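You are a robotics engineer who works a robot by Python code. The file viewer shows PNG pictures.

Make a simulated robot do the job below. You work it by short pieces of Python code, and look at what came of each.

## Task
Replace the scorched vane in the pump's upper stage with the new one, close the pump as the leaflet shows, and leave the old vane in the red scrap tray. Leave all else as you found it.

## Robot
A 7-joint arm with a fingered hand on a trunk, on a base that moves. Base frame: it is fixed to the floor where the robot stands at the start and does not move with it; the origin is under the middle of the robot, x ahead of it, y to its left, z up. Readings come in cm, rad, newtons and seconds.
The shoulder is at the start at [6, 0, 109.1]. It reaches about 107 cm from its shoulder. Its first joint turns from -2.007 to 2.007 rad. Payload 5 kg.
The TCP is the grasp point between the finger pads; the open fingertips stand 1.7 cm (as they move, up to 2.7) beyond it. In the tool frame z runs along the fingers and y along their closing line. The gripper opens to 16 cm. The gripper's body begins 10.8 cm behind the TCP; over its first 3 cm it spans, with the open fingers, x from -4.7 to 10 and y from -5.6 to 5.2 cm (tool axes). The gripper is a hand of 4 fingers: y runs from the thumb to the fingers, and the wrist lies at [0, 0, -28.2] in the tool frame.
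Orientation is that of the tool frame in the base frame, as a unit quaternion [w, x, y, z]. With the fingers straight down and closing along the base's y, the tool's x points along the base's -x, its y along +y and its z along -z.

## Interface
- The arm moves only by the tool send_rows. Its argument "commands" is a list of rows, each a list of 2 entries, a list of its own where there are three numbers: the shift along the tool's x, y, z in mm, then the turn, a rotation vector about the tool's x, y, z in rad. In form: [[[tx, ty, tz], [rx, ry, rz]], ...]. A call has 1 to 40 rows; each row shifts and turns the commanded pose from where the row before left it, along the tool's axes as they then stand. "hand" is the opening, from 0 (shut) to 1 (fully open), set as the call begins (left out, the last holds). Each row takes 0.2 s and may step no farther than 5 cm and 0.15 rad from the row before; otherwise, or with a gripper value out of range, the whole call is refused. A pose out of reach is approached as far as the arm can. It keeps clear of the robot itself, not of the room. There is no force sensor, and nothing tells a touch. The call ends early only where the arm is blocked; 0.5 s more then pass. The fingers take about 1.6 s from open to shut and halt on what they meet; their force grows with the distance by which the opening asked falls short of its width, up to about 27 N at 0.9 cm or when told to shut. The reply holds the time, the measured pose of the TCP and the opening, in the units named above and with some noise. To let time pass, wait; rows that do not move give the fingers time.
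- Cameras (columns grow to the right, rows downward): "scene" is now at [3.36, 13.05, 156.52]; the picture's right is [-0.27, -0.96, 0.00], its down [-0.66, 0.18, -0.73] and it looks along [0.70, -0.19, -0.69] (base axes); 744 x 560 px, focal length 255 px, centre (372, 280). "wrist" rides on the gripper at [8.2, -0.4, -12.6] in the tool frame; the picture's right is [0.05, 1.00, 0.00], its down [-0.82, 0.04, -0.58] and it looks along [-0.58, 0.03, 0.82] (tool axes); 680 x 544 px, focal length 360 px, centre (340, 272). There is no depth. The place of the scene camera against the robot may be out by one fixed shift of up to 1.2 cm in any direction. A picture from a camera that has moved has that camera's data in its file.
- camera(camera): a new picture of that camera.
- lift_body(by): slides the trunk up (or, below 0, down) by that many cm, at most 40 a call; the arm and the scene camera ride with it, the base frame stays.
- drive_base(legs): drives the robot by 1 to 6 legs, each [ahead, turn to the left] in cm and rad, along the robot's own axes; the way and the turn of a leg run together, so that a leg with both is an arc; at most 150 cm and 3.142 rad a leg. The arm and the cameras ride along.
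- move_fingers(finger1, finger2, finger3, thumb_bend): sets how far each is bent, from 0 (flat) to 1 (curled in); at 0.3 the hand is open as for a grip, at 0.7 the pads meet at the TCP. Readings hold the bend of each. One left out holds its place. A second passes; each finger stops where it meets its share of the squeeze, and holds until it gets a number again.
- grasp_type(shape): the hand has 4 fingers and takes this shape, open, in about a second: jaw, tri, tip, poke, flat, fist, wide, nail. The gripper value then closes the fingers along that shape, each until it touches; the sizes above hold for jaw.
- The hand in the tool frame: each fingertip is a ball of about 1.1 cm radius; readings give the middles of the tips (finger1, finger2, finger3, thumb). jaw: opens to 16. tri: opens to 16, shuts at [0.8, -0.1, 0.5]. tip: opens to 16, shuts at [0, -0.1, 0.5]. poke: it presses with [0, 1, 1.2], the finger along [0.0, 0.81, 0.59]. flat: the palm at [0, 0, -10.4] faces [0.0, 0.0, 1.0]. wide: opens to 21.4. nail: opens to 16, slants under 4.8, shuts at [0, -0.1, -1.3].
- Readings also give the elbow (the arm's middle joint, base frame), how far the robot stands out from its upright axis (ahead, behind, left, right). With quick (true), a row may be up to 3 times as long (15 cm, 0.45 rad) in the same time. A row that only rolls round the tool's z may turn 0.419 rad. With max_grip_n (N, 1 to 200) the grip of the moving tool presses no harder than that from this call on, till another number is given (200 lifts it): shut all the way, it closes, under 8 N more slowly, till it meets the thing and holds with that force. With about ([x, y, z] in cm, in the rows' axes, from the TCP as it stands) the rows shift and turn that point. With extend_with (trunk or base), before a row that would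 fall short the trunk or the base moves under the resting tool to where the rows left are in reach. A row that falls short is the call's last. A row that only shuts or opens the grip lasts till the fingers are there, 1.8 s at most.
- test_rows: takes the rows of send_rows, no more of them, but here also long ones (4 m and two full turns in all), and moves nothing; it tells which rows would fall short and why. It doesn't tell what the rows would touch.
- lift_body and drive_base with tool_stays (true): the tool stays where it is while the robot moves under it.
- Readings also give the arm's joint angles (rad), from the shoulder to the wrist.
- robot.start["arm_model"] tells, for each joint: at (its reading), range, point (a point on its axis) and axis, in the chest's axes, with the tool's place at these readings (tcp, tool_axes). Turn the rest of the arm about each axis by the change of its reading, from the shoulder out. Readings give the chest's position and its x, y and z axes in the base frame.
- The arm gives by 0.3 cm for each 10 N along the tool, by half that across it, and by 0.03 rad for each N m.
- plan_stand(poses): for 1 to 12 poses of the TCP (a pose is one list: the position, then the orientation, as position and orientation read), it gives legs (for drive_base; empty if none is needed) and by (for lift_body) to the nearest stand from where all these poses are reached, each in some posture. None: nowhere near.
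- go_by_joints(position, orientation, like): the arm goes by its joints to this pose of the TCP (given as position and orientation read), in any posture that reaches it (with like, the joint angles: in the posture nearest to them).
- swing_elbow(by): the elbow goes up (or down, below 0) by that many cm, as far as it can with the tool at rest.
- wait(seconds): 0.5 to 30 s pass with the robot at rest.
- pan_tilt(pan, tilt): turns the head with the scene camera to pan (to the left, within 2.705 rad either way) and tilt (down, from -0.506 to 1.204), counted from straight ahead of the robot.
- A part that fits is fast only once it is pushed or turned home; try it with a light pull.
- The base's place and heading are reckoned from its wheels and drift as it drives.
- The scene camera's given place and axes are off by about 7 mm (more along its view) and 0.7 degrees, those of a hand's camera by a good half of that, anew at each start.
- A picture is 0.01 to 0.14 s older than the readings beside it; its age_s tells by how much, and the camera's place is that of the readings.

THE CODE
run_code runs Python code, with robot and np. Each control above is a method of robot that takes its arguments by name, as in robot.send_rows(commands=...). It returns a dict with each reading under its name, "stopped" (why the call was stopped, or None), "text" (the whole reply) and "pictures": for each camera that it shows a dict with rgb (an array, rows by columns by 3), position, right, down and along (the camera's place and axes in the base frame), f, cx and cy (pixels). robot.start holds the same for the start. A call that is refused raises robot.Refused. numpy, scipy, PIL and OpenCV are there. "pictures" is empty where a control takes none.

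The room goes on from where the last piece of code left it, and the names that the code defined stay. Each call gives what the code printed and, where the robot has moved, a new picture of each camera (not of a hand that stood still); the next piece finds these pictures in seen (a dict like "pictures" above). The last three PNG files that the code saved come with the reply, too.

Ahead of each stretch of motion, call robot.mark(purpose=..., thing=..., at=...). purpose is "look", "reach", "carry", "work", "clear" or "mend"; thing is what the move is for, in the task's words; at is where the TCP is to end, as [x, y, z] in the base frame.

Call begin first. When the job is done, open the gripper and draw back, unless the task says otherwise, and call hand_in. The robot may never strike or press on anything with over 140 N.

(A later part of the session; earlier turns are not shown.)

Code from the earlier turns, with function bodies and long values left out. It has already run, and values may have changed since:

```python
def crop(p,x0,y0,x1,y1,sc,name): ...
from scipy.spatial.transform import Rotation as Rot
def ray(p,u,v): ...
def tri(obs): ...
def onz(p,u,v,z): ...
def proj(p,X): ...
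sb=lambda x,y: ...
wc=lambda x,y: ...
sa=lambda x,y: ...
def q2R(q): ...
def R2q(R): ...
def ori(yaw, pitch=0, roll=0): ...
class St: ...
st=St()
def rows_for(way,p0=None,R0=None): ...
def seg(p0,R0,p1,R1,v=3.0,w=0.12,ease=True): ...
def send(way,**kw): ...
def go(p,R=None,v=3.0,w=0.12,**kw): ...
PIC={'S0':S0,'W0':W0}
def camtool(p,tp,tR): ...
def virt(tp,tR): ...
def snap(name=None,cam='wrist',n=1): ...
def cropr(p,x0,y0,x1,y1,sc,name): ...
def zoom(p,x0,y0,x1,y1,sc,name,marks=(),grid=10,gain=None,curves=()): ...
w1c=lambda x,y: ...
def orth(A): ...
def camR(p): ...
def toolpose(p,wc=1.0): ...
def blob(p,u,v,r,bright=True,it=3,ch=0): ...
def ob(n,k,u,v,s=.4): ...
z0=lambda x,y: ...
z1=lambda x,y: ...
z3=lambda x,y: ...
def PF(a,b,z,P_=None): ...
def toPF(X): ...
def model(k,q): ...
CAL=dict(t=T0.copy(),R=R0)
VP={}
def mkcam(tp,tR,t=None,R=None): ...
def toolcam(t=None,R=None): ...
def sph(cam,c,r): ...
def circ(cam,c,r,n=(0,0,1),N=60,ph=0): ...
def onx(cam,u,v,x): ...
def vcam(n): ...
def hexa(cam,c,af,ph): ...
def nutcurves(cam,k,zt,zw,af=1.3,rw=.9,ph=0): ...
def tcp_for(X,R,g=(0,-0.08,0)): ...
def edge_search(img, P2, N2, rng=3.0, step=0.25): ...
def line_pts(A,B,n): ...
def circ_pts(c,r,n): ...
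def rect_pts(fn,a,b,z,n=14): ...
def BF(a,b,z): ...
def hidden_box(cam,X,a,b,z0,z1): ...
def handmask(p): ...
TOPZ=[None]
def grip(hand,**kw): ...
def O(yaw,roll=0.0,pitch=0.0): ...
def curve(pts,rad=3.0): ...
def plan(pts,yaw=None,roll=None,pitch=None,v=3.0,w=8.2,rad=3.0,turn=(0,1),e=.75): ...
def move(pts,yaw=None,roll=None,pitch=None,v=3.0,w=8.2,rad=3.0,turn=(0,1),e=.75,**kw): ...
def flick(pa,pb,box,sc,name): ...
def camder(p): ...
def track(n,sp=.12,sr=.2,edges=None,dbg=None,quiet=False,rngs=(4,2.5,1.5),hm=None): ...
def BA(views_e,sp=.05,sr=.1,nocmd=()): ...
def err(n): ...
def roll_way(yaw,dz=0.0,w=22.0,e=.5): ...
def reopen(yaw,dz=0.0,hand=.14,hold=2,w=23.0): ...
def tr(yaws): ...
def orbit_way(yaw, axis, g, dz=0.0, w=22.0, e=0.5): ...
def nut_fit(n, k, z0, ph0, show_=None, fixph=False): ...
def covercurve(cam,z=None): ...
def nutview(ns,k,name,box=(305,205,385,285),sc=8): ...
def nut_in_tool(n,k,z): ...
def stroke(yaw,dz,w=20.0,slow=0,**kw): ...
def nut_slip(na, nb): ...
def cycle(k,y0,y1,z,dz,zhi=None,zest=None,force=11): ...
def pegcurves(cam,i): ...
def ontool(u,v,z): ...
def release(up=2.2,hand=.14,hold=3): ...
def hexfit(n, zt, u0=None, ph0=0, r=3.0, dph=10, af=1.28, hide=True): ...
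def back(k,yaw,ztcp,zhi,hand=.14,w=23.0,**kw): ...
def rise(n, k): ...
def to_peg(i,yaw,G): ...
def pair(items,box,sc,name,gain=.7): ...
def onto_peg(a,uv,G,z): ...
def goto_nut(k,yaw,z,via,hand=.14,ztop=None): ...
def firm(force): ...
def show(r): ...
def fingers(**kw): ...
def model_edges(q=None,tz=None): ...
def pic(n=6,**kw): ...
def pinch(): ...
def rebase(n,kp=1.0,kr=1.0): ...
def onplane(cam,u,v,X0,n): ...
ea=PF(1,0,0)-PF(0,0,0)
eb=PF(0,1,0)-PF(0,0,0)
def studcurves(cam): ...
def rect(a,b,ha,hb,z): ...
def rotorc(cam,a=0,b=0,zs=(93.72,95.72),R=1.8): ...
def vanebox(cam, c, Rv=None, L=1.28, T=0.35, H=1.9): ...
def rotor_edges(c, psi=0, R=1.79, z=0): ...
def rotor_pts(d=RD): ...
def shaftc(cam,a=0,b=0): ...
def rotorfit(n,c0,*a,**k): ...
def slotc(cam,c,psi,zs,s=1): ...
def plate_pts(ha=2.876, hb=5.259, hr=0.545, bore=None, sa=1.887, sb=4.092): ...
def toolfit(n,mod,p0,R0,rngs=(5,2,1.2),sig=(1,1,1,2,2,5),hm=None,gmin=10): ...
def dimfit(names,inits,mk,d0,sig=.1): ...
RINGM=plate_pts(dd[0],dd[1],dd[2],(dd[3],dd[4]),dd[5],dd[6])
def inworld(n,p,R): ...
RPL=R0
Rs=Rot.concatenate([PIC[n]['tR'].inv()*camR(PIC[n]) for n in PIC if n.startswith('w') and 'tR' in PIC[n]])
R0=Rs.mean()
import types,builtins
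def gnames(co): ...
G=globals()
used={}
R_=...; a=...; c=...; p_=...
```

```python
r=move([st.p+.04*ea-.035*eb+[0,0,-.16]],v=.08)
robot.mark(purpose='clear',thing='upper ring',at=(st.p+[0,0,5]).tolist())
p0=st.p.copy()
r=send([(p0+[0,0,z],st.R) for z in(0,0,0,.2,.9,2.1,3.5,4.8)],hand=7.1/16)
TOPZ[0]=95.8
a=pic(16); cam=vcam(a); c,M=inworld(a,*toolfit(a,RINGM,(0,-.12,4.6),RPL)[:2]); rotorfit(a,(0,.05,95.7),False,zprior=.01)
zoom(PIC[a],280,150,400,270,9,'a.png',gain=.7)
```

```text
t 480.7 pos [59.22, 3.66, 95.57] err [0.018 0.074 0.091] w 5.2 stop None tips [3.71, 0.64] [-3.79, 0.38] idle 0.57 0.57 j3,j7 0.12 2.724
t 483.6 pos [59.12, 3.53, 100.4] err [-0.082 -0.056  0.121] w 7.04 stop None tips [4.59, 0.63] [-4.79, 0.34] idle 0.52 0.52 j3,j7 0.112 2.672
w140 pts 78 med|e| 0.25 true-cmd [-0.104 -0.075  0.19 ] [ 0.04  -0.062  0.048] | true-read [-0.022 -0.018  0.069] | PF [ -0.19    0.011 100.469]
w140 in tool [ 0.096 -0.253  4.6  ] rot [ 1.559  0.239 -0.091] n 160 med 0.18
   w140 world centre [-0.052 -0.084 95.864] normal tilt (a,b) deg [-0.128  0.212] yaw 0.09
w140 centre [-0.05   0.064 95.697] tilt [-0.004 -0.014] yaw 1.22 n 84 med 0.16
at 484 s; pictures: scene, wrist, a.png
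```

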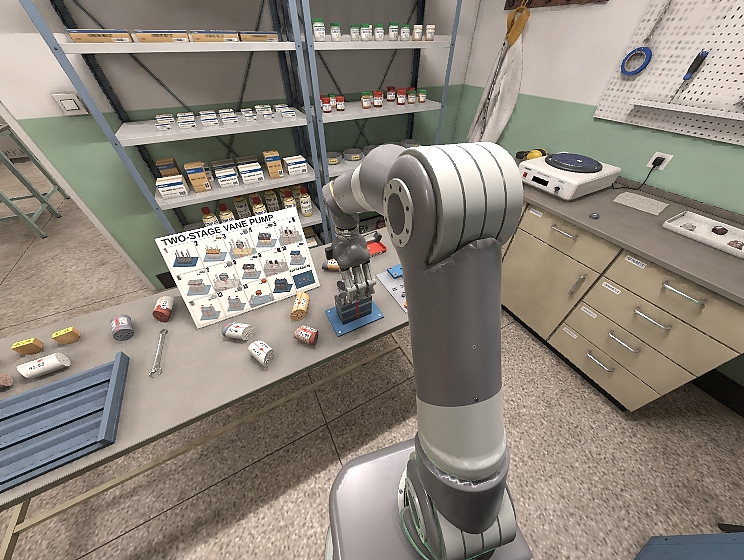

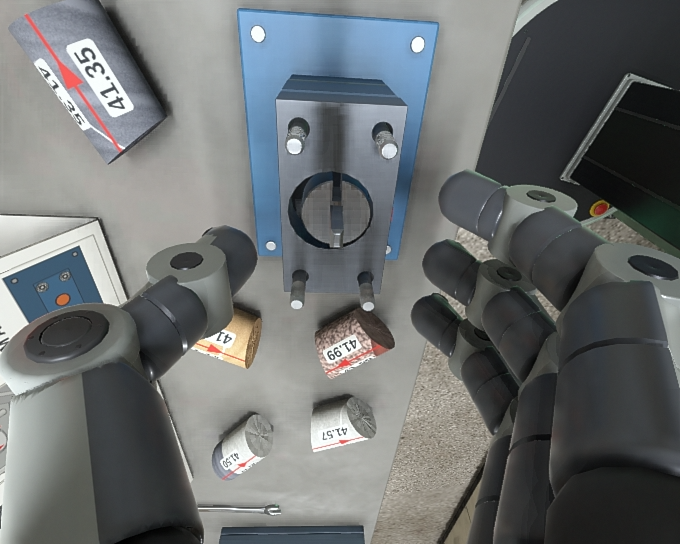

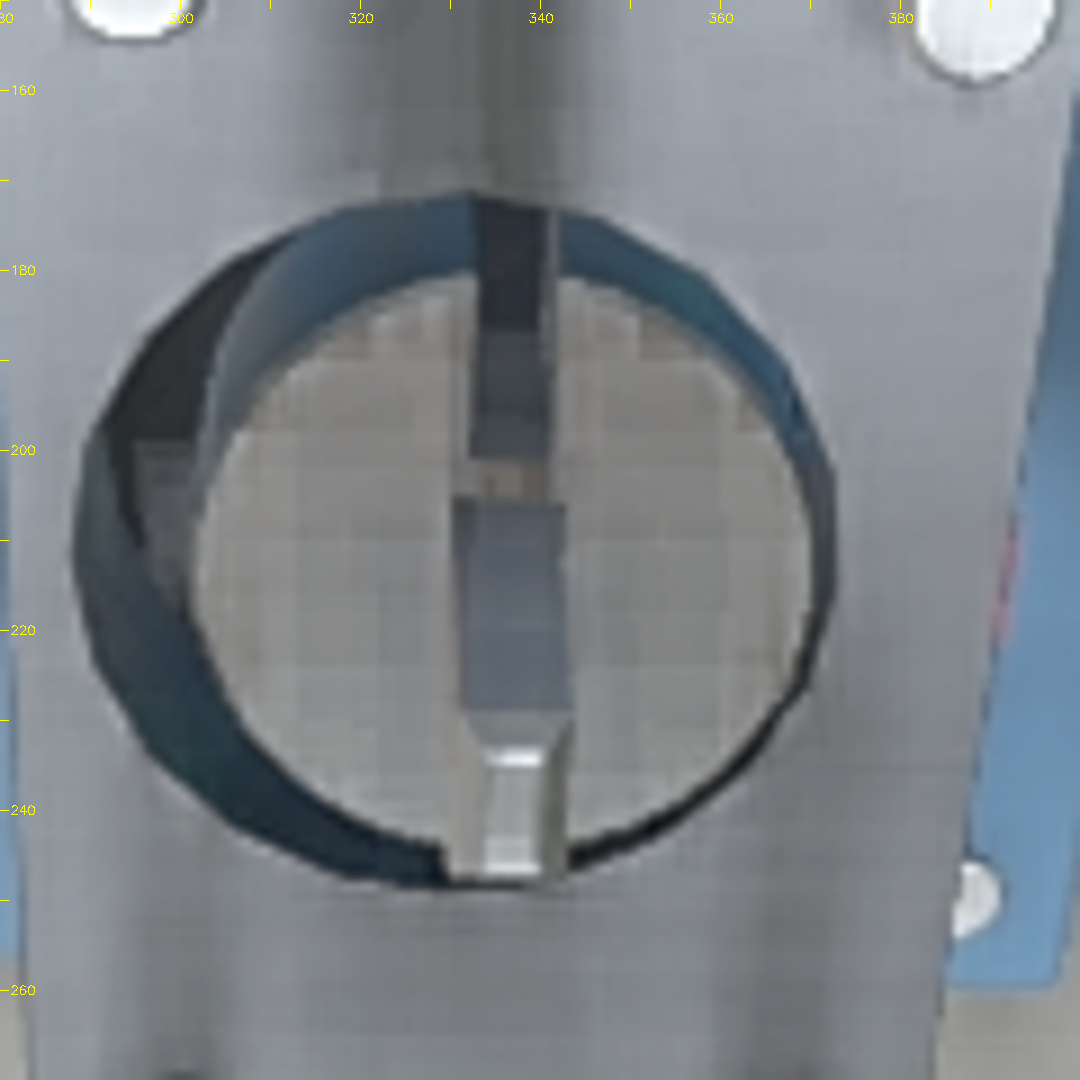

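```python
rebase('w140',.8,.6)
NV=(3.52,-29.75)
robot.mark(purpose='reach',thing='new vane',at=PF(*NV,88.8).tolist())
r=move([PF(0.3,-3,102),PF(*NV,100),PF(*NV,95.5)],roll=5,turn=(0.2,1),v=3.2,rad=4,e=.7)
r=robot.grasp_type(shape='tip'); st.last=r
r=move([PF(*NV,91.2)],v=.45,hand=1.2/16,max_grip_n=12)
print(r['fingertips'],r['joint angles'])
a=pic(12); cam=vcam(a)
pair([(PIC[a],[]),(PIC[a],vanebox(cam,PF(*NV,86.65)))],(305,170,370,260),10,'a.png')
```

```text
t 487.1 pos [69.07, -24.78, 95.4] err [ 0.081  0.021 -0.1  ] w 7.04 stop None tips [4.59, 0.63] [-4.79, 0.34] idle 0.52 0.52 j3,j7 0.0 2.129
t 491.3 pos [69.03, -24.69, 91.01] err [ 0.041  0.111 -0.19 ] w 1.43 stop None tips [1.21, 0.43] [-1.87, 0.29] idle 0.05 0.04 j3,j7 -0.002 2.175
[[2.99, 11.89, -1.01], [-0.04, 1.21, 0.43], [-3.02, 12.18, -1.27], [-0.01, -1.87, 0.29]] [0.353, 0.867, -0.002, 1.108, -0.476, 1.47, 2.175]
w141 pts 118 med|e| 0.24 true-cmd [-0.011 -0.026 -0.096] [-0.032  0.095 -0.299] | true-read [-0.052 -0.137  0.094] | PF [  3.503 -29.773  91.104]
at 491 s; pictures: scene, wrist, a.png
```

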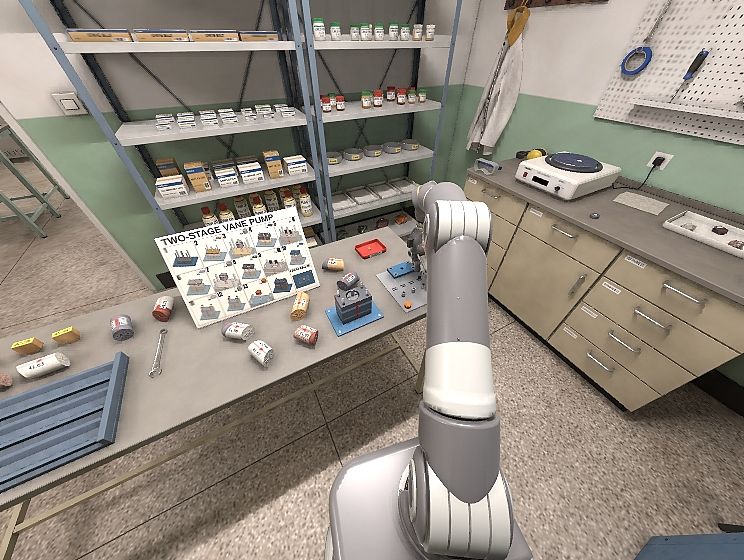

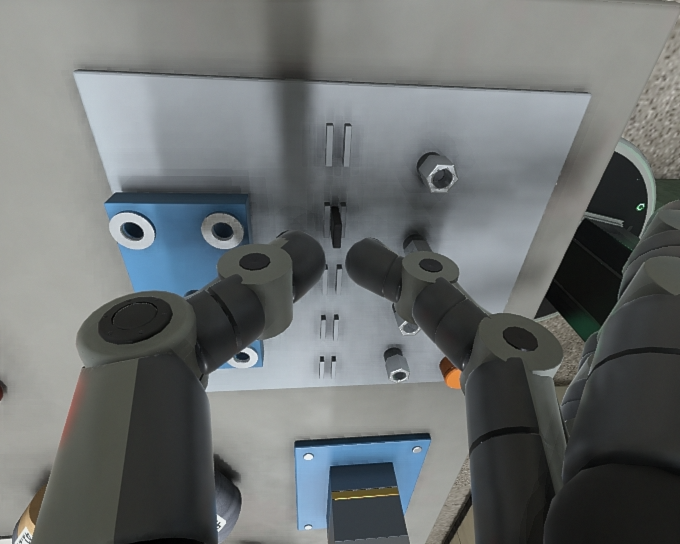

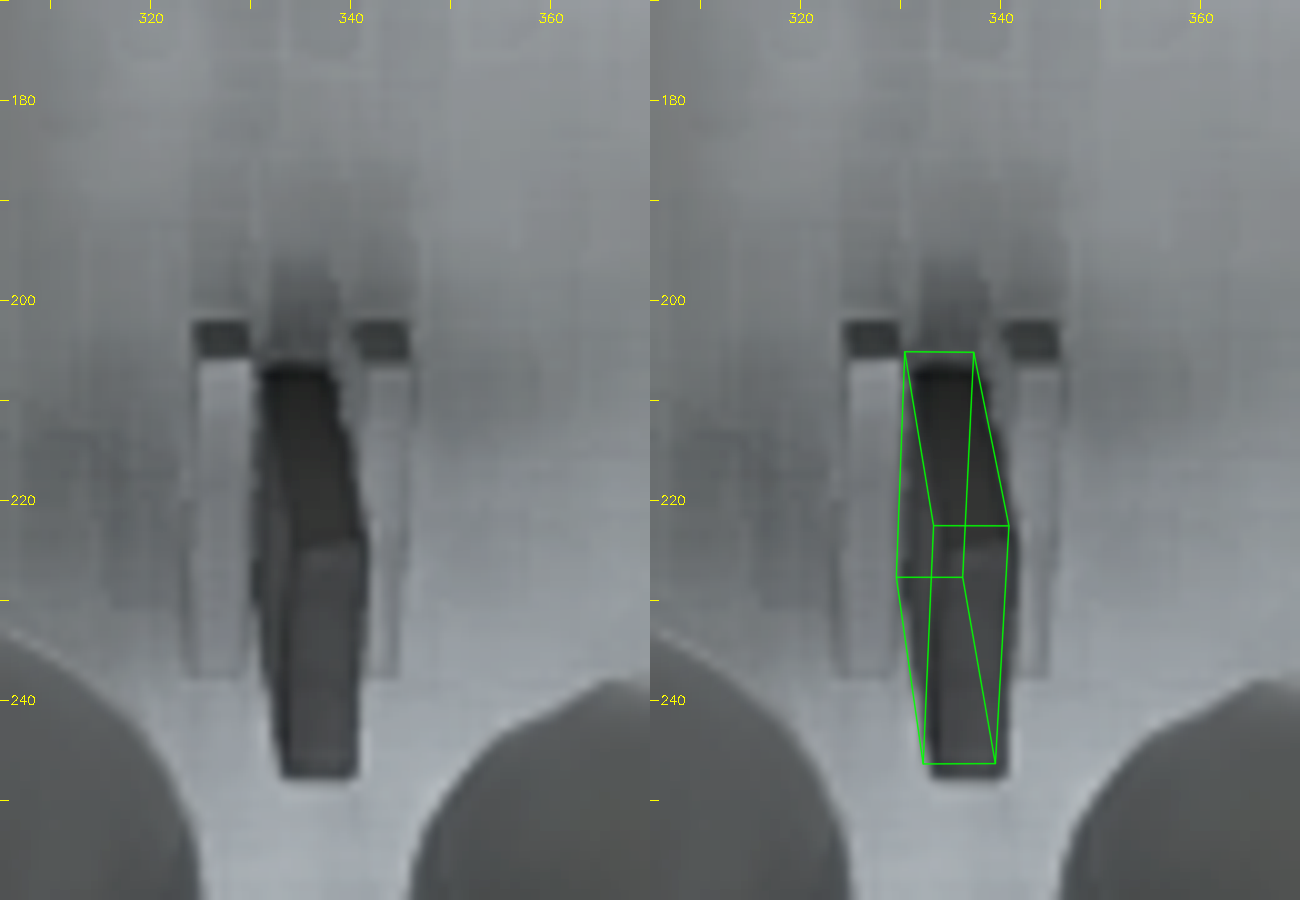

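```python
dv=PF(3.44,-29.77,88.80)-VP['w141'][0]; print(dv)
r=move([st.p+dv],v=.5)
print(r['fingertips'])
a=pic(12); cam=vcam(a)
pair([(PIC['w117'],[]),(PIC[a],[]),(PIC[a],vanebox(cam,PF(3.475,-29.67,86.65)))],(315,210,365,290),9,'a.png')
```

```text
[-0.063 -0.011 -2.304]
t 493.0 pos [69.02, -24.76, 88.8] err [ 0.093  0.052 -0.096] w 1.26 stop None tips [1.72, 0.54] [-1.87, 0.39] idle 0.02 0.02 j3,j7 -0.003 2.196
[[3.07, 12.4, -1.48], [0.0, 1.72, 0.54], [-3.03, 12.49, -1.49], [-0.07, -1.87, 0.39]]
w142 pts 98 med|e| 0.30 true-cmd [ 0.029  0.006 -0.118] [ 0.034  0.096 -0.332] | true-read [-0.065 -0.046 -0.022] | PF [  3.486 -29.747  88.778]
at 493 s; pictures: scene, wrist, a.png
```

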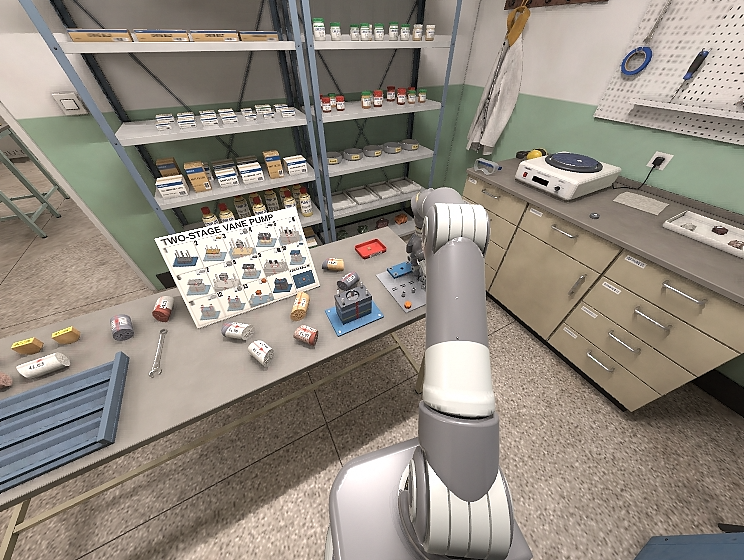

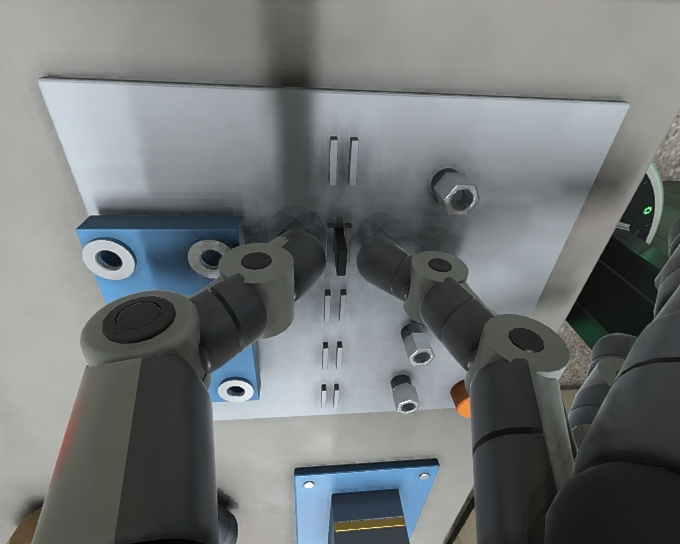

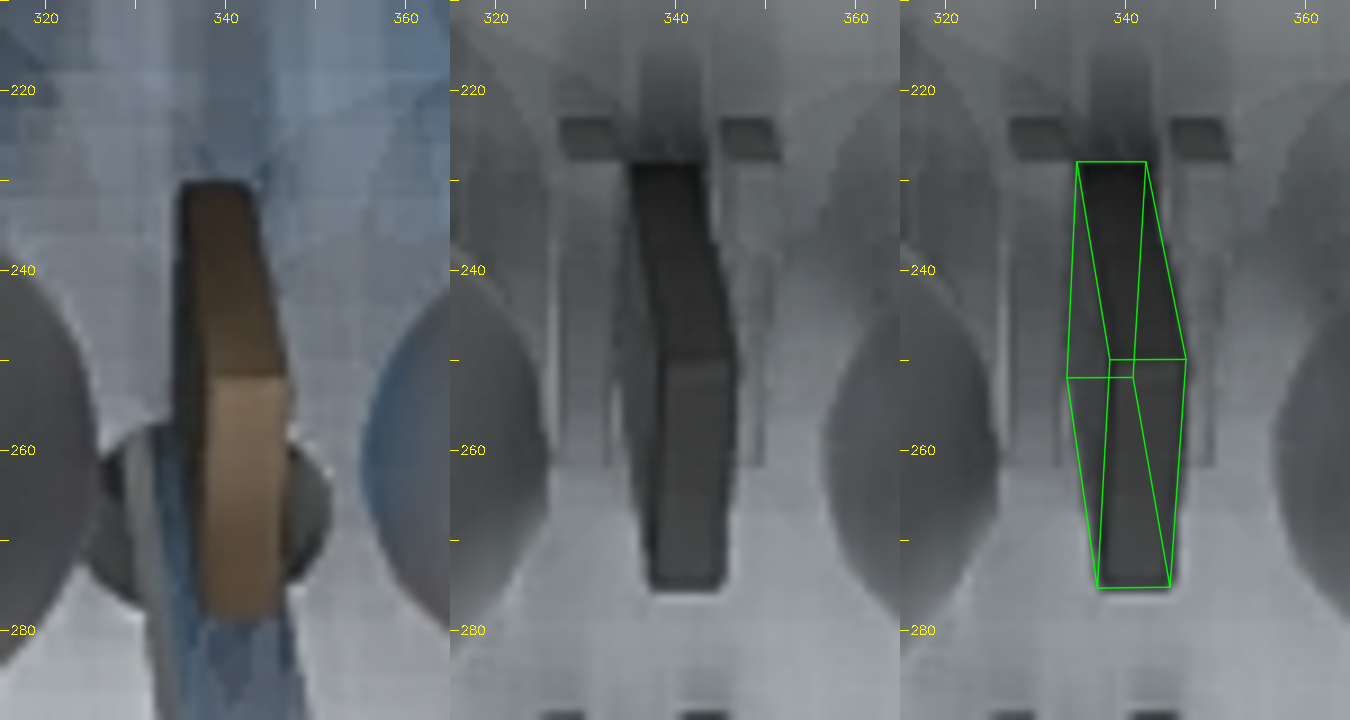

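```python
r=grip(0,max_grip_n=4); print(r['fingertips'])
a=pic(10)
robot.mark(purpose='carry',thing='new vane',at=PF(0,-1.53,97.55).tolist())
r=move([st.p+[0,0,2.6]],v=.5); print(r['fingertips'])
b=pic(12)
pair([(PIC['w119'],[]),(PIC[a],[]),(PIC[b],[])],(315,210,365,290),9,'a.png')
```

```text
t 494.1 pos [69.01, -24.77, 88.8] err [ 0.083  0.042 -0.096] w 0.12 stop None tips [0.9, 0.59] [-1.46, 0.43] idle 0.05 0.06 j3,j7 -0.003 2.196
[[2.98, 12.04, -1.1], [0.0, 0.9, 0.59], [-2.93, 12.0, -1.16], [-0.03, -1.46, 0.43]]
w143 pts 97 med|e| 0.27 true-cmd [ 0.017 -0.003 -0.121] [ 0.026  0.085 -0.321] | true-read [-0.066 -0.046 -0.025] | PF [  3.473 -29.754  88.775]
t 496.1 pos [69.02, -24.78, 91.43] err [ 0.093  0.032 -0.066] w 0.02 stop None tips [0.95, 0.77] [-1.3, 0.38] idle 0.18 0.18 j3,j7 0.019 2.182
[[3.08, 10.6, -0.11], [0.02, 0.95, 0.77], [-2.99, 10.62, -0.14], [-0.03, -1.3, 0.38]]
w144 pts 117 med|e| 0.26 true-cmd [ 0.03  -0.056 -0.069] [-0.081  0.061 -0.298] | true-read [-0.063 -0.088 -0.003] | PF [  3.474 -29.809  91.427]
at 496 s; pictures: scene, wrist, a.png
```

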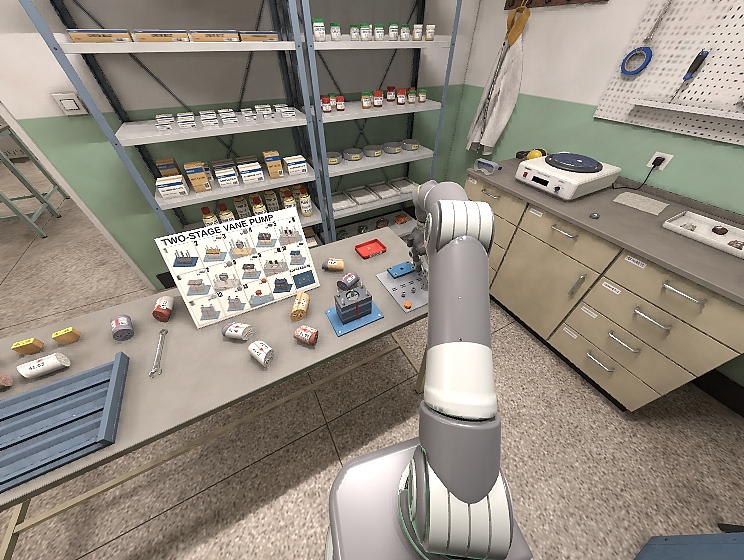

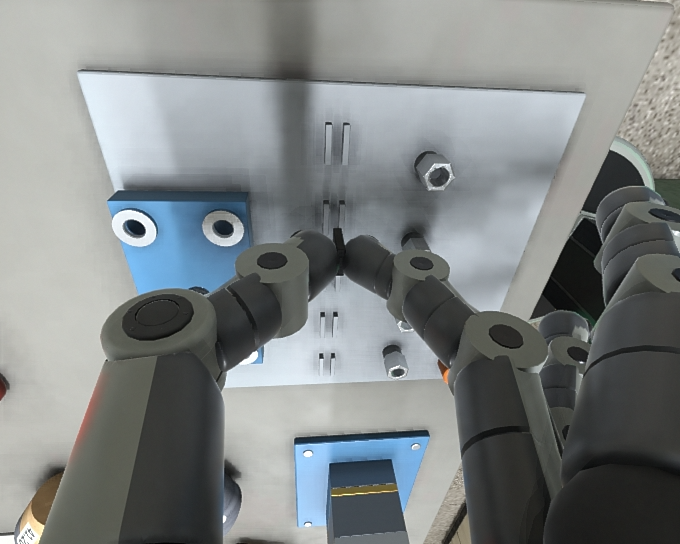

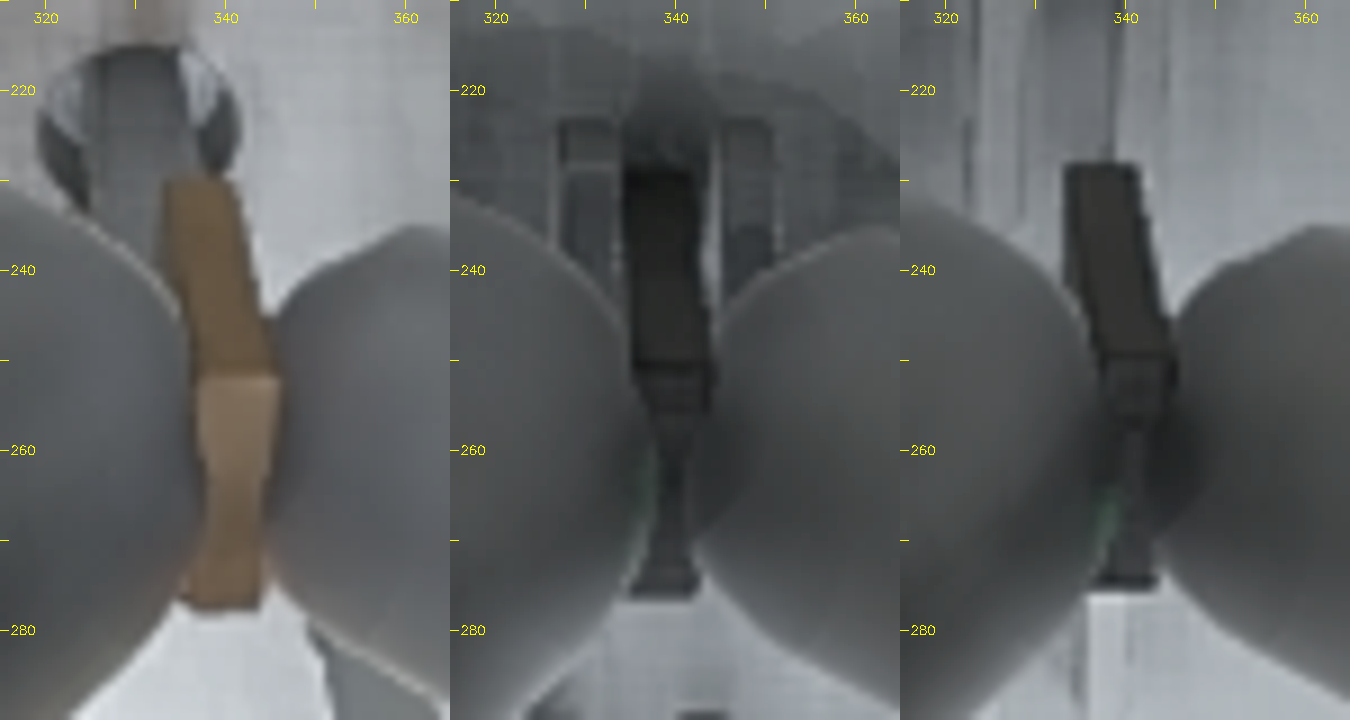

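```python
rebase('w144',.7,.7)
t=PF(-.05,-1.55,98.35)
r=move([PF(3.4,-29.7,101),PF(0.5,-8,103),PF(-.05,-1.55,102.6),t],yaw=-269.0,v=2.6,rad=3.0,e=.95)
print(r['fingertips'],r['joint angles'])
a=pic(24); cam=vcam(a)
tp=toPF(VP[a][0])
pair([(PIC[a],[]),(PIC[a],slotc(cam,(-.05,.064),1.2,(95.7,),s=-1)+vanebox(cam,PF(tp[0]+.03,tp[1]+.077,tp[2]-2.13)))],(315,205,365,285),13,'a.png')
```

```text
t 501.3 pos [59.53, 1.94, 98.38] err [-0.033 -0.076  0.03 ] w 0.02 stop None tips [0.95, 0.77] [-1.3, 0.38] idle 0.18 0.18 j3,j7 0.096 2.615
[[3.08, 10.6, -0.11], [0.02, 0.95, 0.77], [-2.99, 10.62, -0.14], [-0.03, -1.3, 0.38]] [0.031, 0.438, 0.096, 1.655, -0.436, 1.347, 2.615]
w145 pts 50 med|e| 0.22 true-cmd [-0.058 -0.068  0.043] [0.121 0.123 0.126] | true-read [-0.025  0.008  0.013] | PF [-0.121 -1.604 98.393]
at 501 s; pictures: scene, wrist, a.png
```

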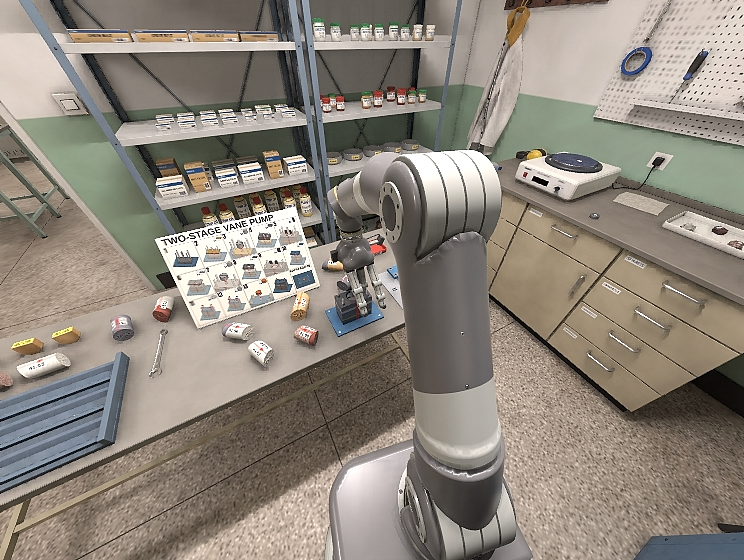

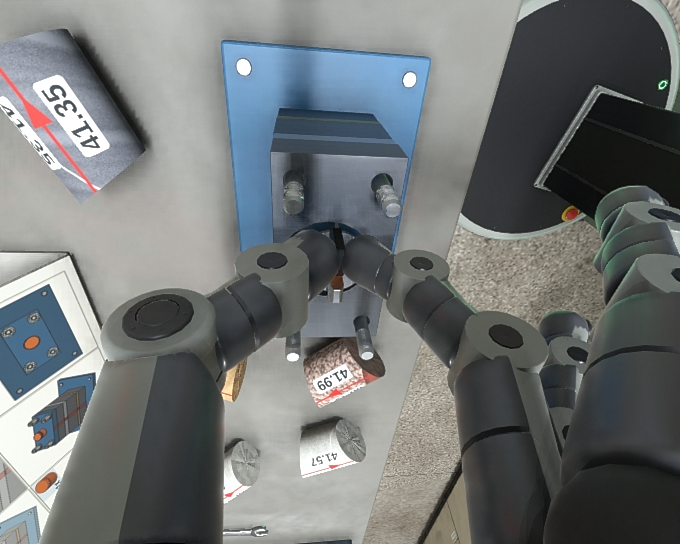

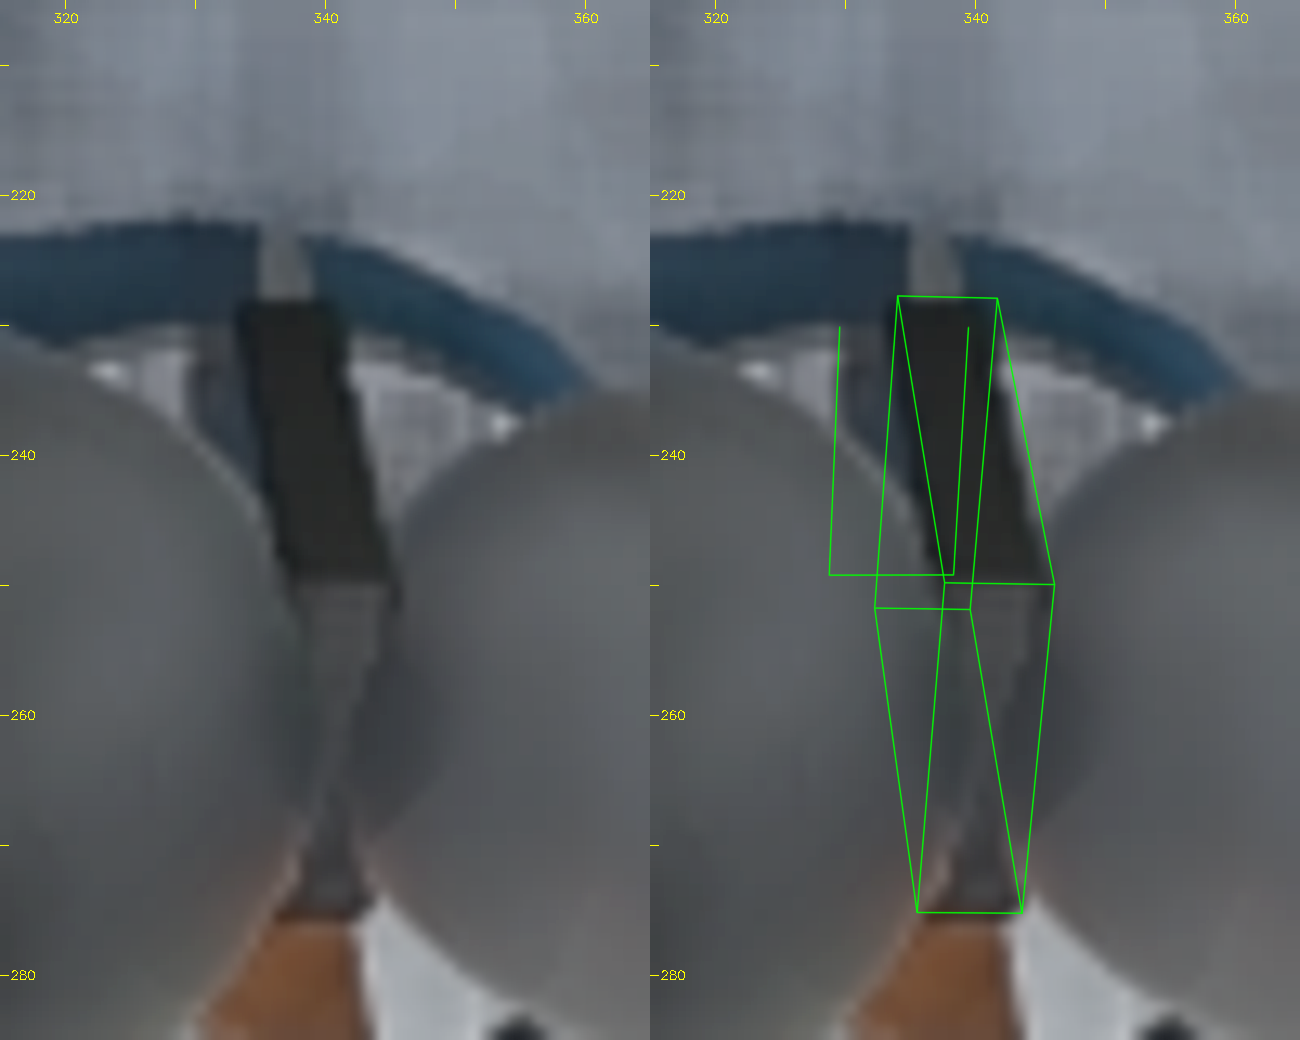

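```python
r=move([st.p+.05*ea+.06*eb+[0,0,-.42]],v=.12)
a=pic(24); cam=vcam(a)
tp=toPF(VP[a][0])
pair([(PIC[a],[]),(PIC[a],slotc(cam,(-.05,.064),1.2,(95.7,),s=-1)+vanebox(cam,PF(tp[0]+.06,tp[1]+.085,tp[2]-2.13)))],(318,215,358,260),17,'a.png')
```

```text
t 502.5 pos [59.48, 2.12, 97.97] err [-0.12   0.035  0.04 ] w 0.02 stop None tips [0.95, 0.77] [-1.3, 0.38] idle 0.18 0.18 j3,j7 0.096 2.621
w146 pts 48 med|e| 0.21 true-cmd [-0.054 -0.003  0.037] [0.159 0.068 0.139] | true-read [ 0.065 -0.038 -0.003] | PF [-0.054 -1.482 97.967]
at 503 s; pictures: scene, wrist, a.png
```

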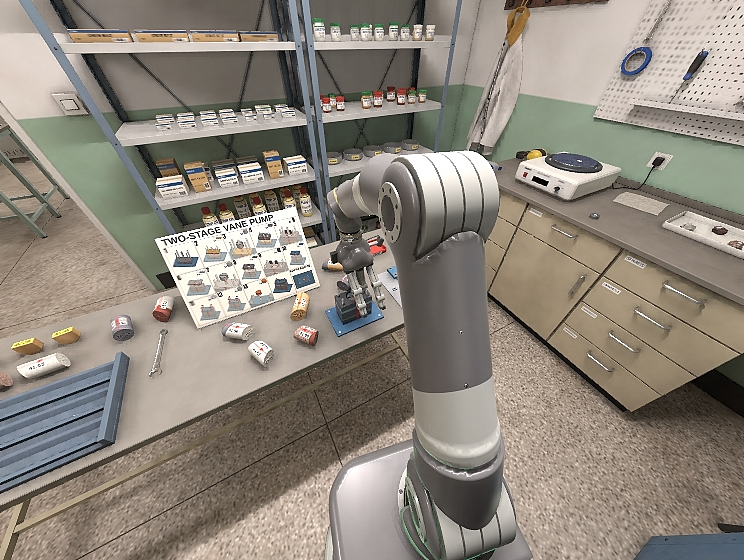

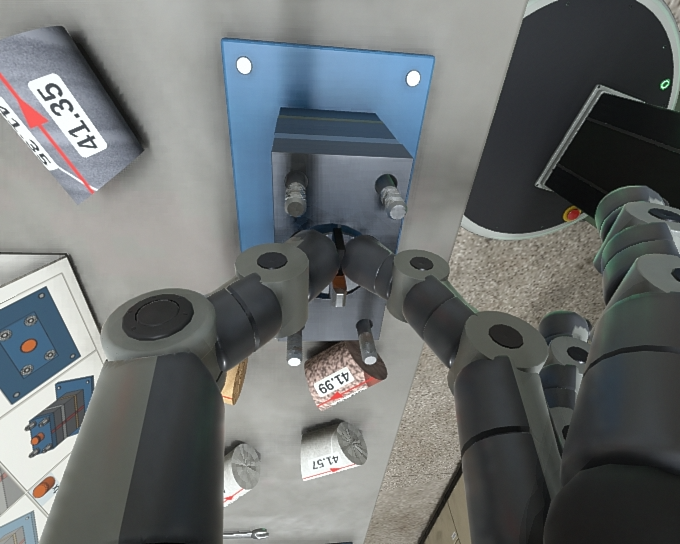

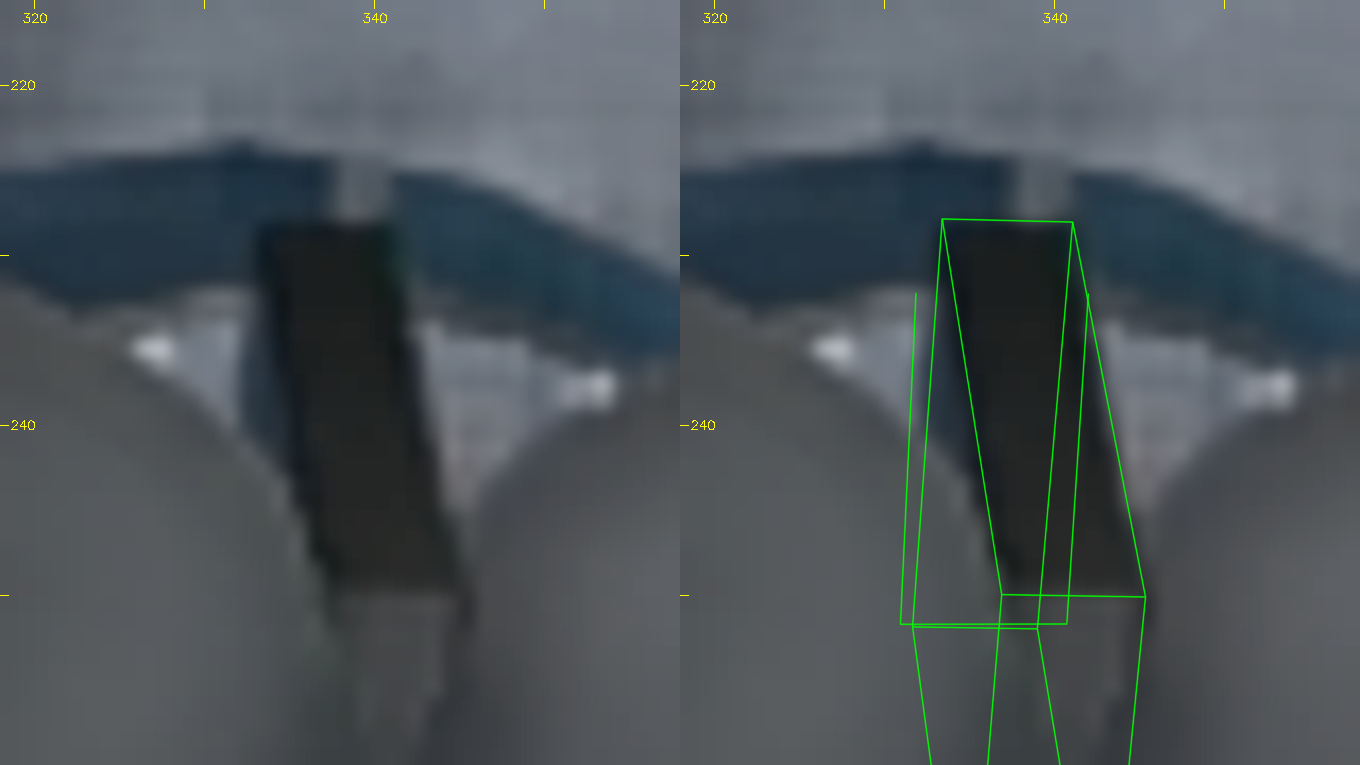

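```python
p0=st.p-.02*ea-.04*eb
r=send([(p0+[0,0,z],st.R) for z in(-.03,-.1,-.2,-.3,-.4,-.46)])
a=pic(24); cam=vcam(a); print(r['fingertips'])
tp=toPF(VP[a][0])
pair([(PIC['w146'],[]),(PIC[a],[]),(PIC[a],slotc(cam,(-.05,.064),1.2,(95.7,),s=-1))],(320,215,356,285),12,'a.png')
```

```text
t 504.0 pos [59.64, 2.06, 97.67] err [0.051 0.019 0.2  ] w 0.02 stop None tips [0.95, 0.77] [-1.3, 0.38] idle 0.18 0.18 j3,j7 0.094 2.623
w147 pts 48 med|e| 0.25 true-cmd [ 0.006 -0.041  0.178] [0.07  0.025 0.128] | true-read [-0.046 -0.059 -0.022] | PF [-0.023 -1.571 97.648]
[[3.08, 10.6, -0.11], [0.02, 0.95, 0.77], [-2.99, 10.62, -0.14], [-0.03, -1.3, 0.38]]
at 504 s; pictures: scene, wrist, a.png
```

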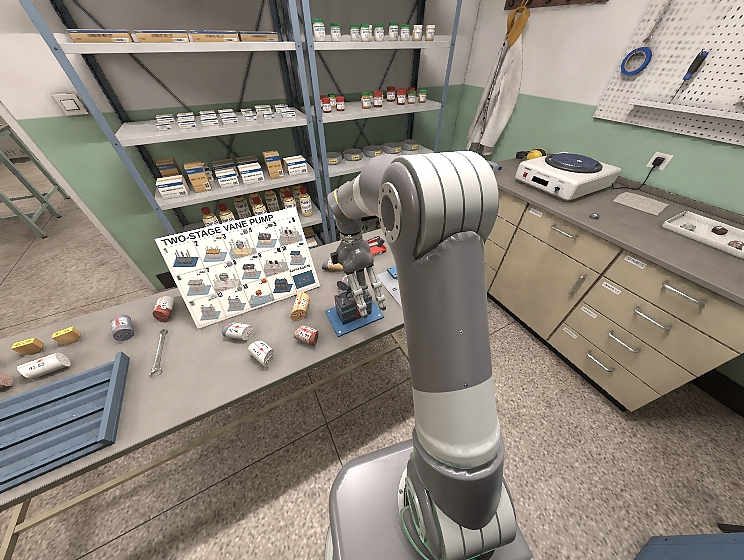

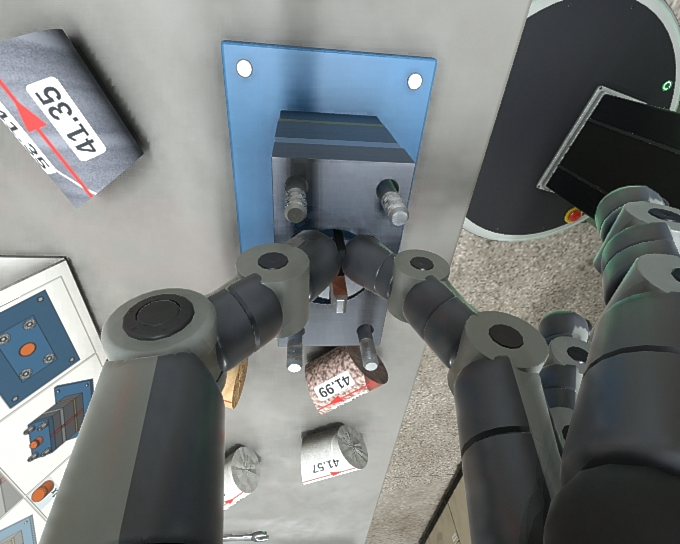

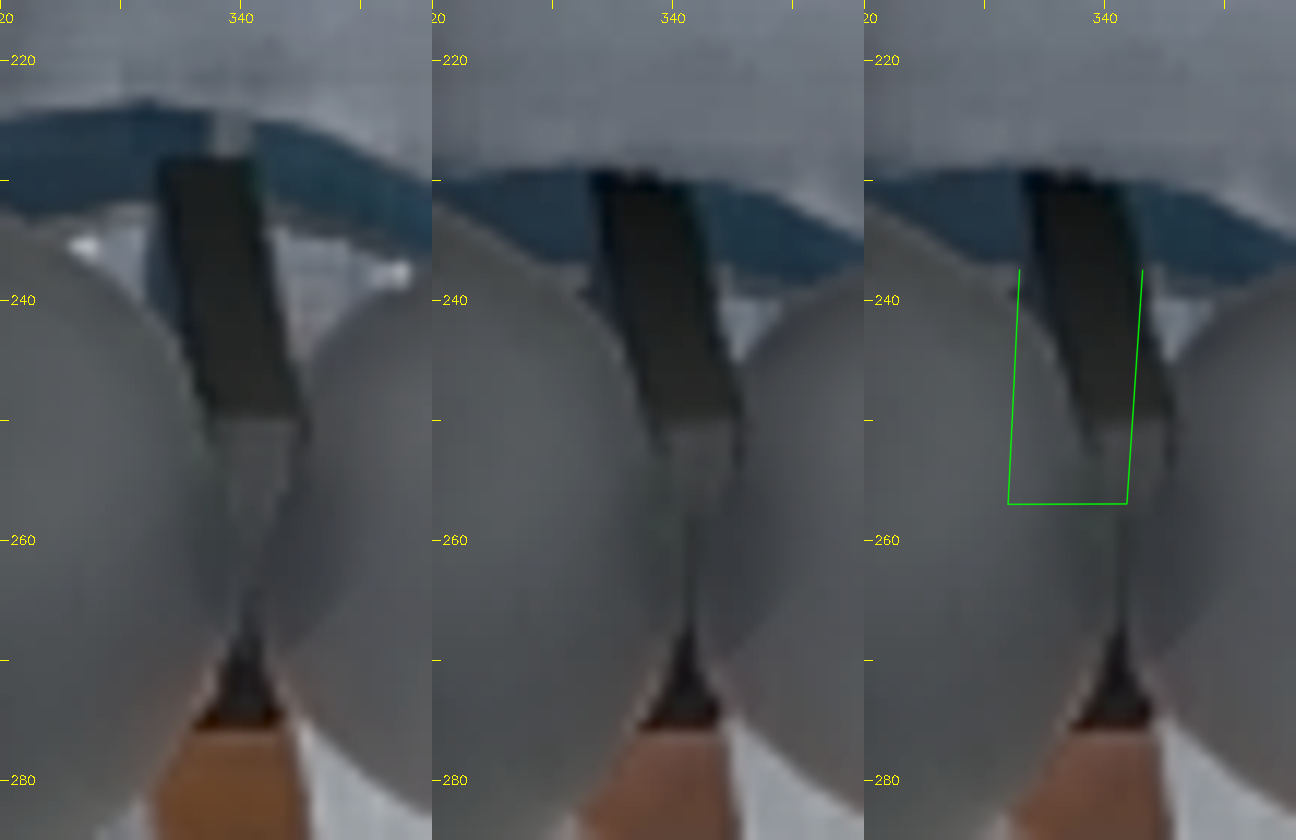

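```python
p0=st.p.copy()
r=send([(p0+[0,0,z],st.R) for z in(-.05,-.1)])
a=pic(12); print(r['fingertips'])
p0=st.p.copy()
robot.mark(purpose='clear',thing='new vane',at=(st.p+[0,0,3]).tolist())
r=send([(p0+[0,0,z],st.R) for z in(0,.001,0,.001,0)],hand=.65/16)
b=pic(16); print(r['fingertips'])
pair([(PIC[a],[]),(PIC[b],[])],(315,215,365,290),12,'a.png')
```

```text
t 504.4 pos [59.64, 2.06, 97.66] err [0.051 0.019 0.29 ] w 0.02 stop None tips [0.95, 0.77] [-1.3, 0.38] idle 0.18 0.18 j3,j7 0.094 2.625
w148 pts 48 med|e| 0.25 true-cmd [ 0.011 -0.033  0.28 ] [ 0.039 -0.049  0.137] | true-read [-0.04  -0.052 -0.01 ] | PF [-0.016 -1.565 97.65 ]
[[3.08, 10.6, -0.11], [0.02, 0.95, 0.77], [-2.99, 10.62, -0.14], [-0.03, -1.3, 0.38]]
t 506.4 pos [59.33, 2.1, 97.54] err [-0.259  0.059  0.17 ] w 0.57 stop None tips [1.44, 0.75] [-1.63, 0.44] idle 0.18 0.18 j3,j7 0.094 2.625
w149 pts 48 med|e| 0.18 true-cmd [-0.136 -0.032  0.277] [0.063 0.066 0.12 ] | true-read [ 0.123 -0.091  0.107] | PF [-0.16  -1.533 97.647]
[[3.08, 10.6, -0.11], [-0.03, 1.44, 0.75], [-2.99, 10.62, -0.14], [-0.06, -1.63, 0.44]]
at 506 s; pictures: scene, wrist, a.png
```

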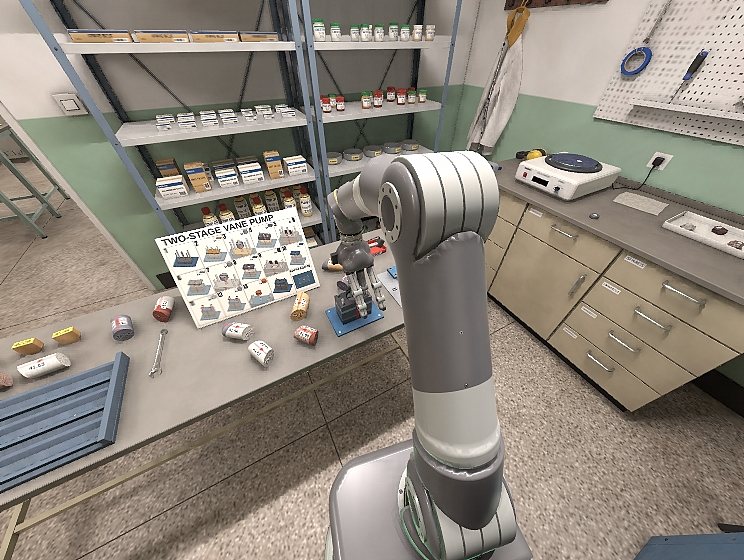

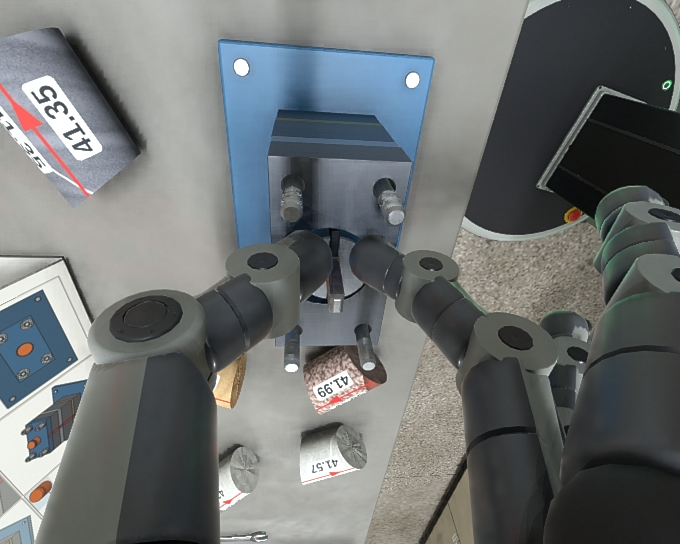

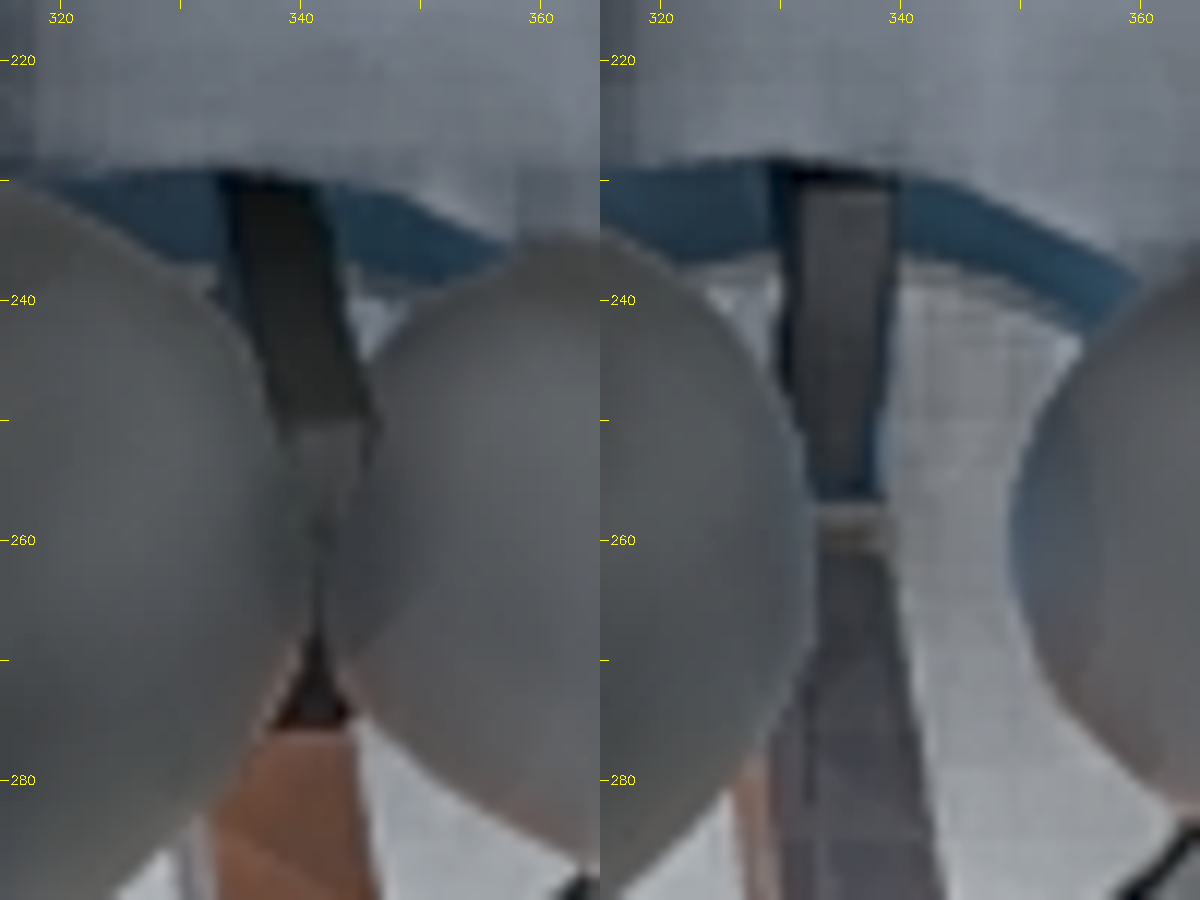

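```python
r=move([st.p+[0,0,3.3]],v=.9)
a=pic(24); cam=vcam(a)
pair([(PIC['w110'],[]),(PIC[a],[]),(PIC[a],vanebox(cam,PF(-.02,-1.42,93.72))+slotc(cam,(-.05,.064),1.2,(95.7,),s=-1))],(315,185,365,265),9,'a.png')
s=snap('s_g','scene',12); zoom(s,325,260,400,330,14,'b.png',gain=.8)
```

```text
t 507.9 pos [59.62, 2.01, 100.65] err [ 0.031 -0.031 -0.02 ] w 0.69 stop None tips [1.37, 0.61] [-1.68, 0.35] idle 0.02 0.01 j3,j7 0.089 2.588
w150 pts 53 med|e| 0.23 true-cmd [-0.066  0.025  0.069] [0.181 0.122 0.145] | true-read [-0.097  0.057  0.089] | PF [ -0.079  -1.491 100.739]
at 508 s; pictures: scene, wrist, a.png, b.png
```

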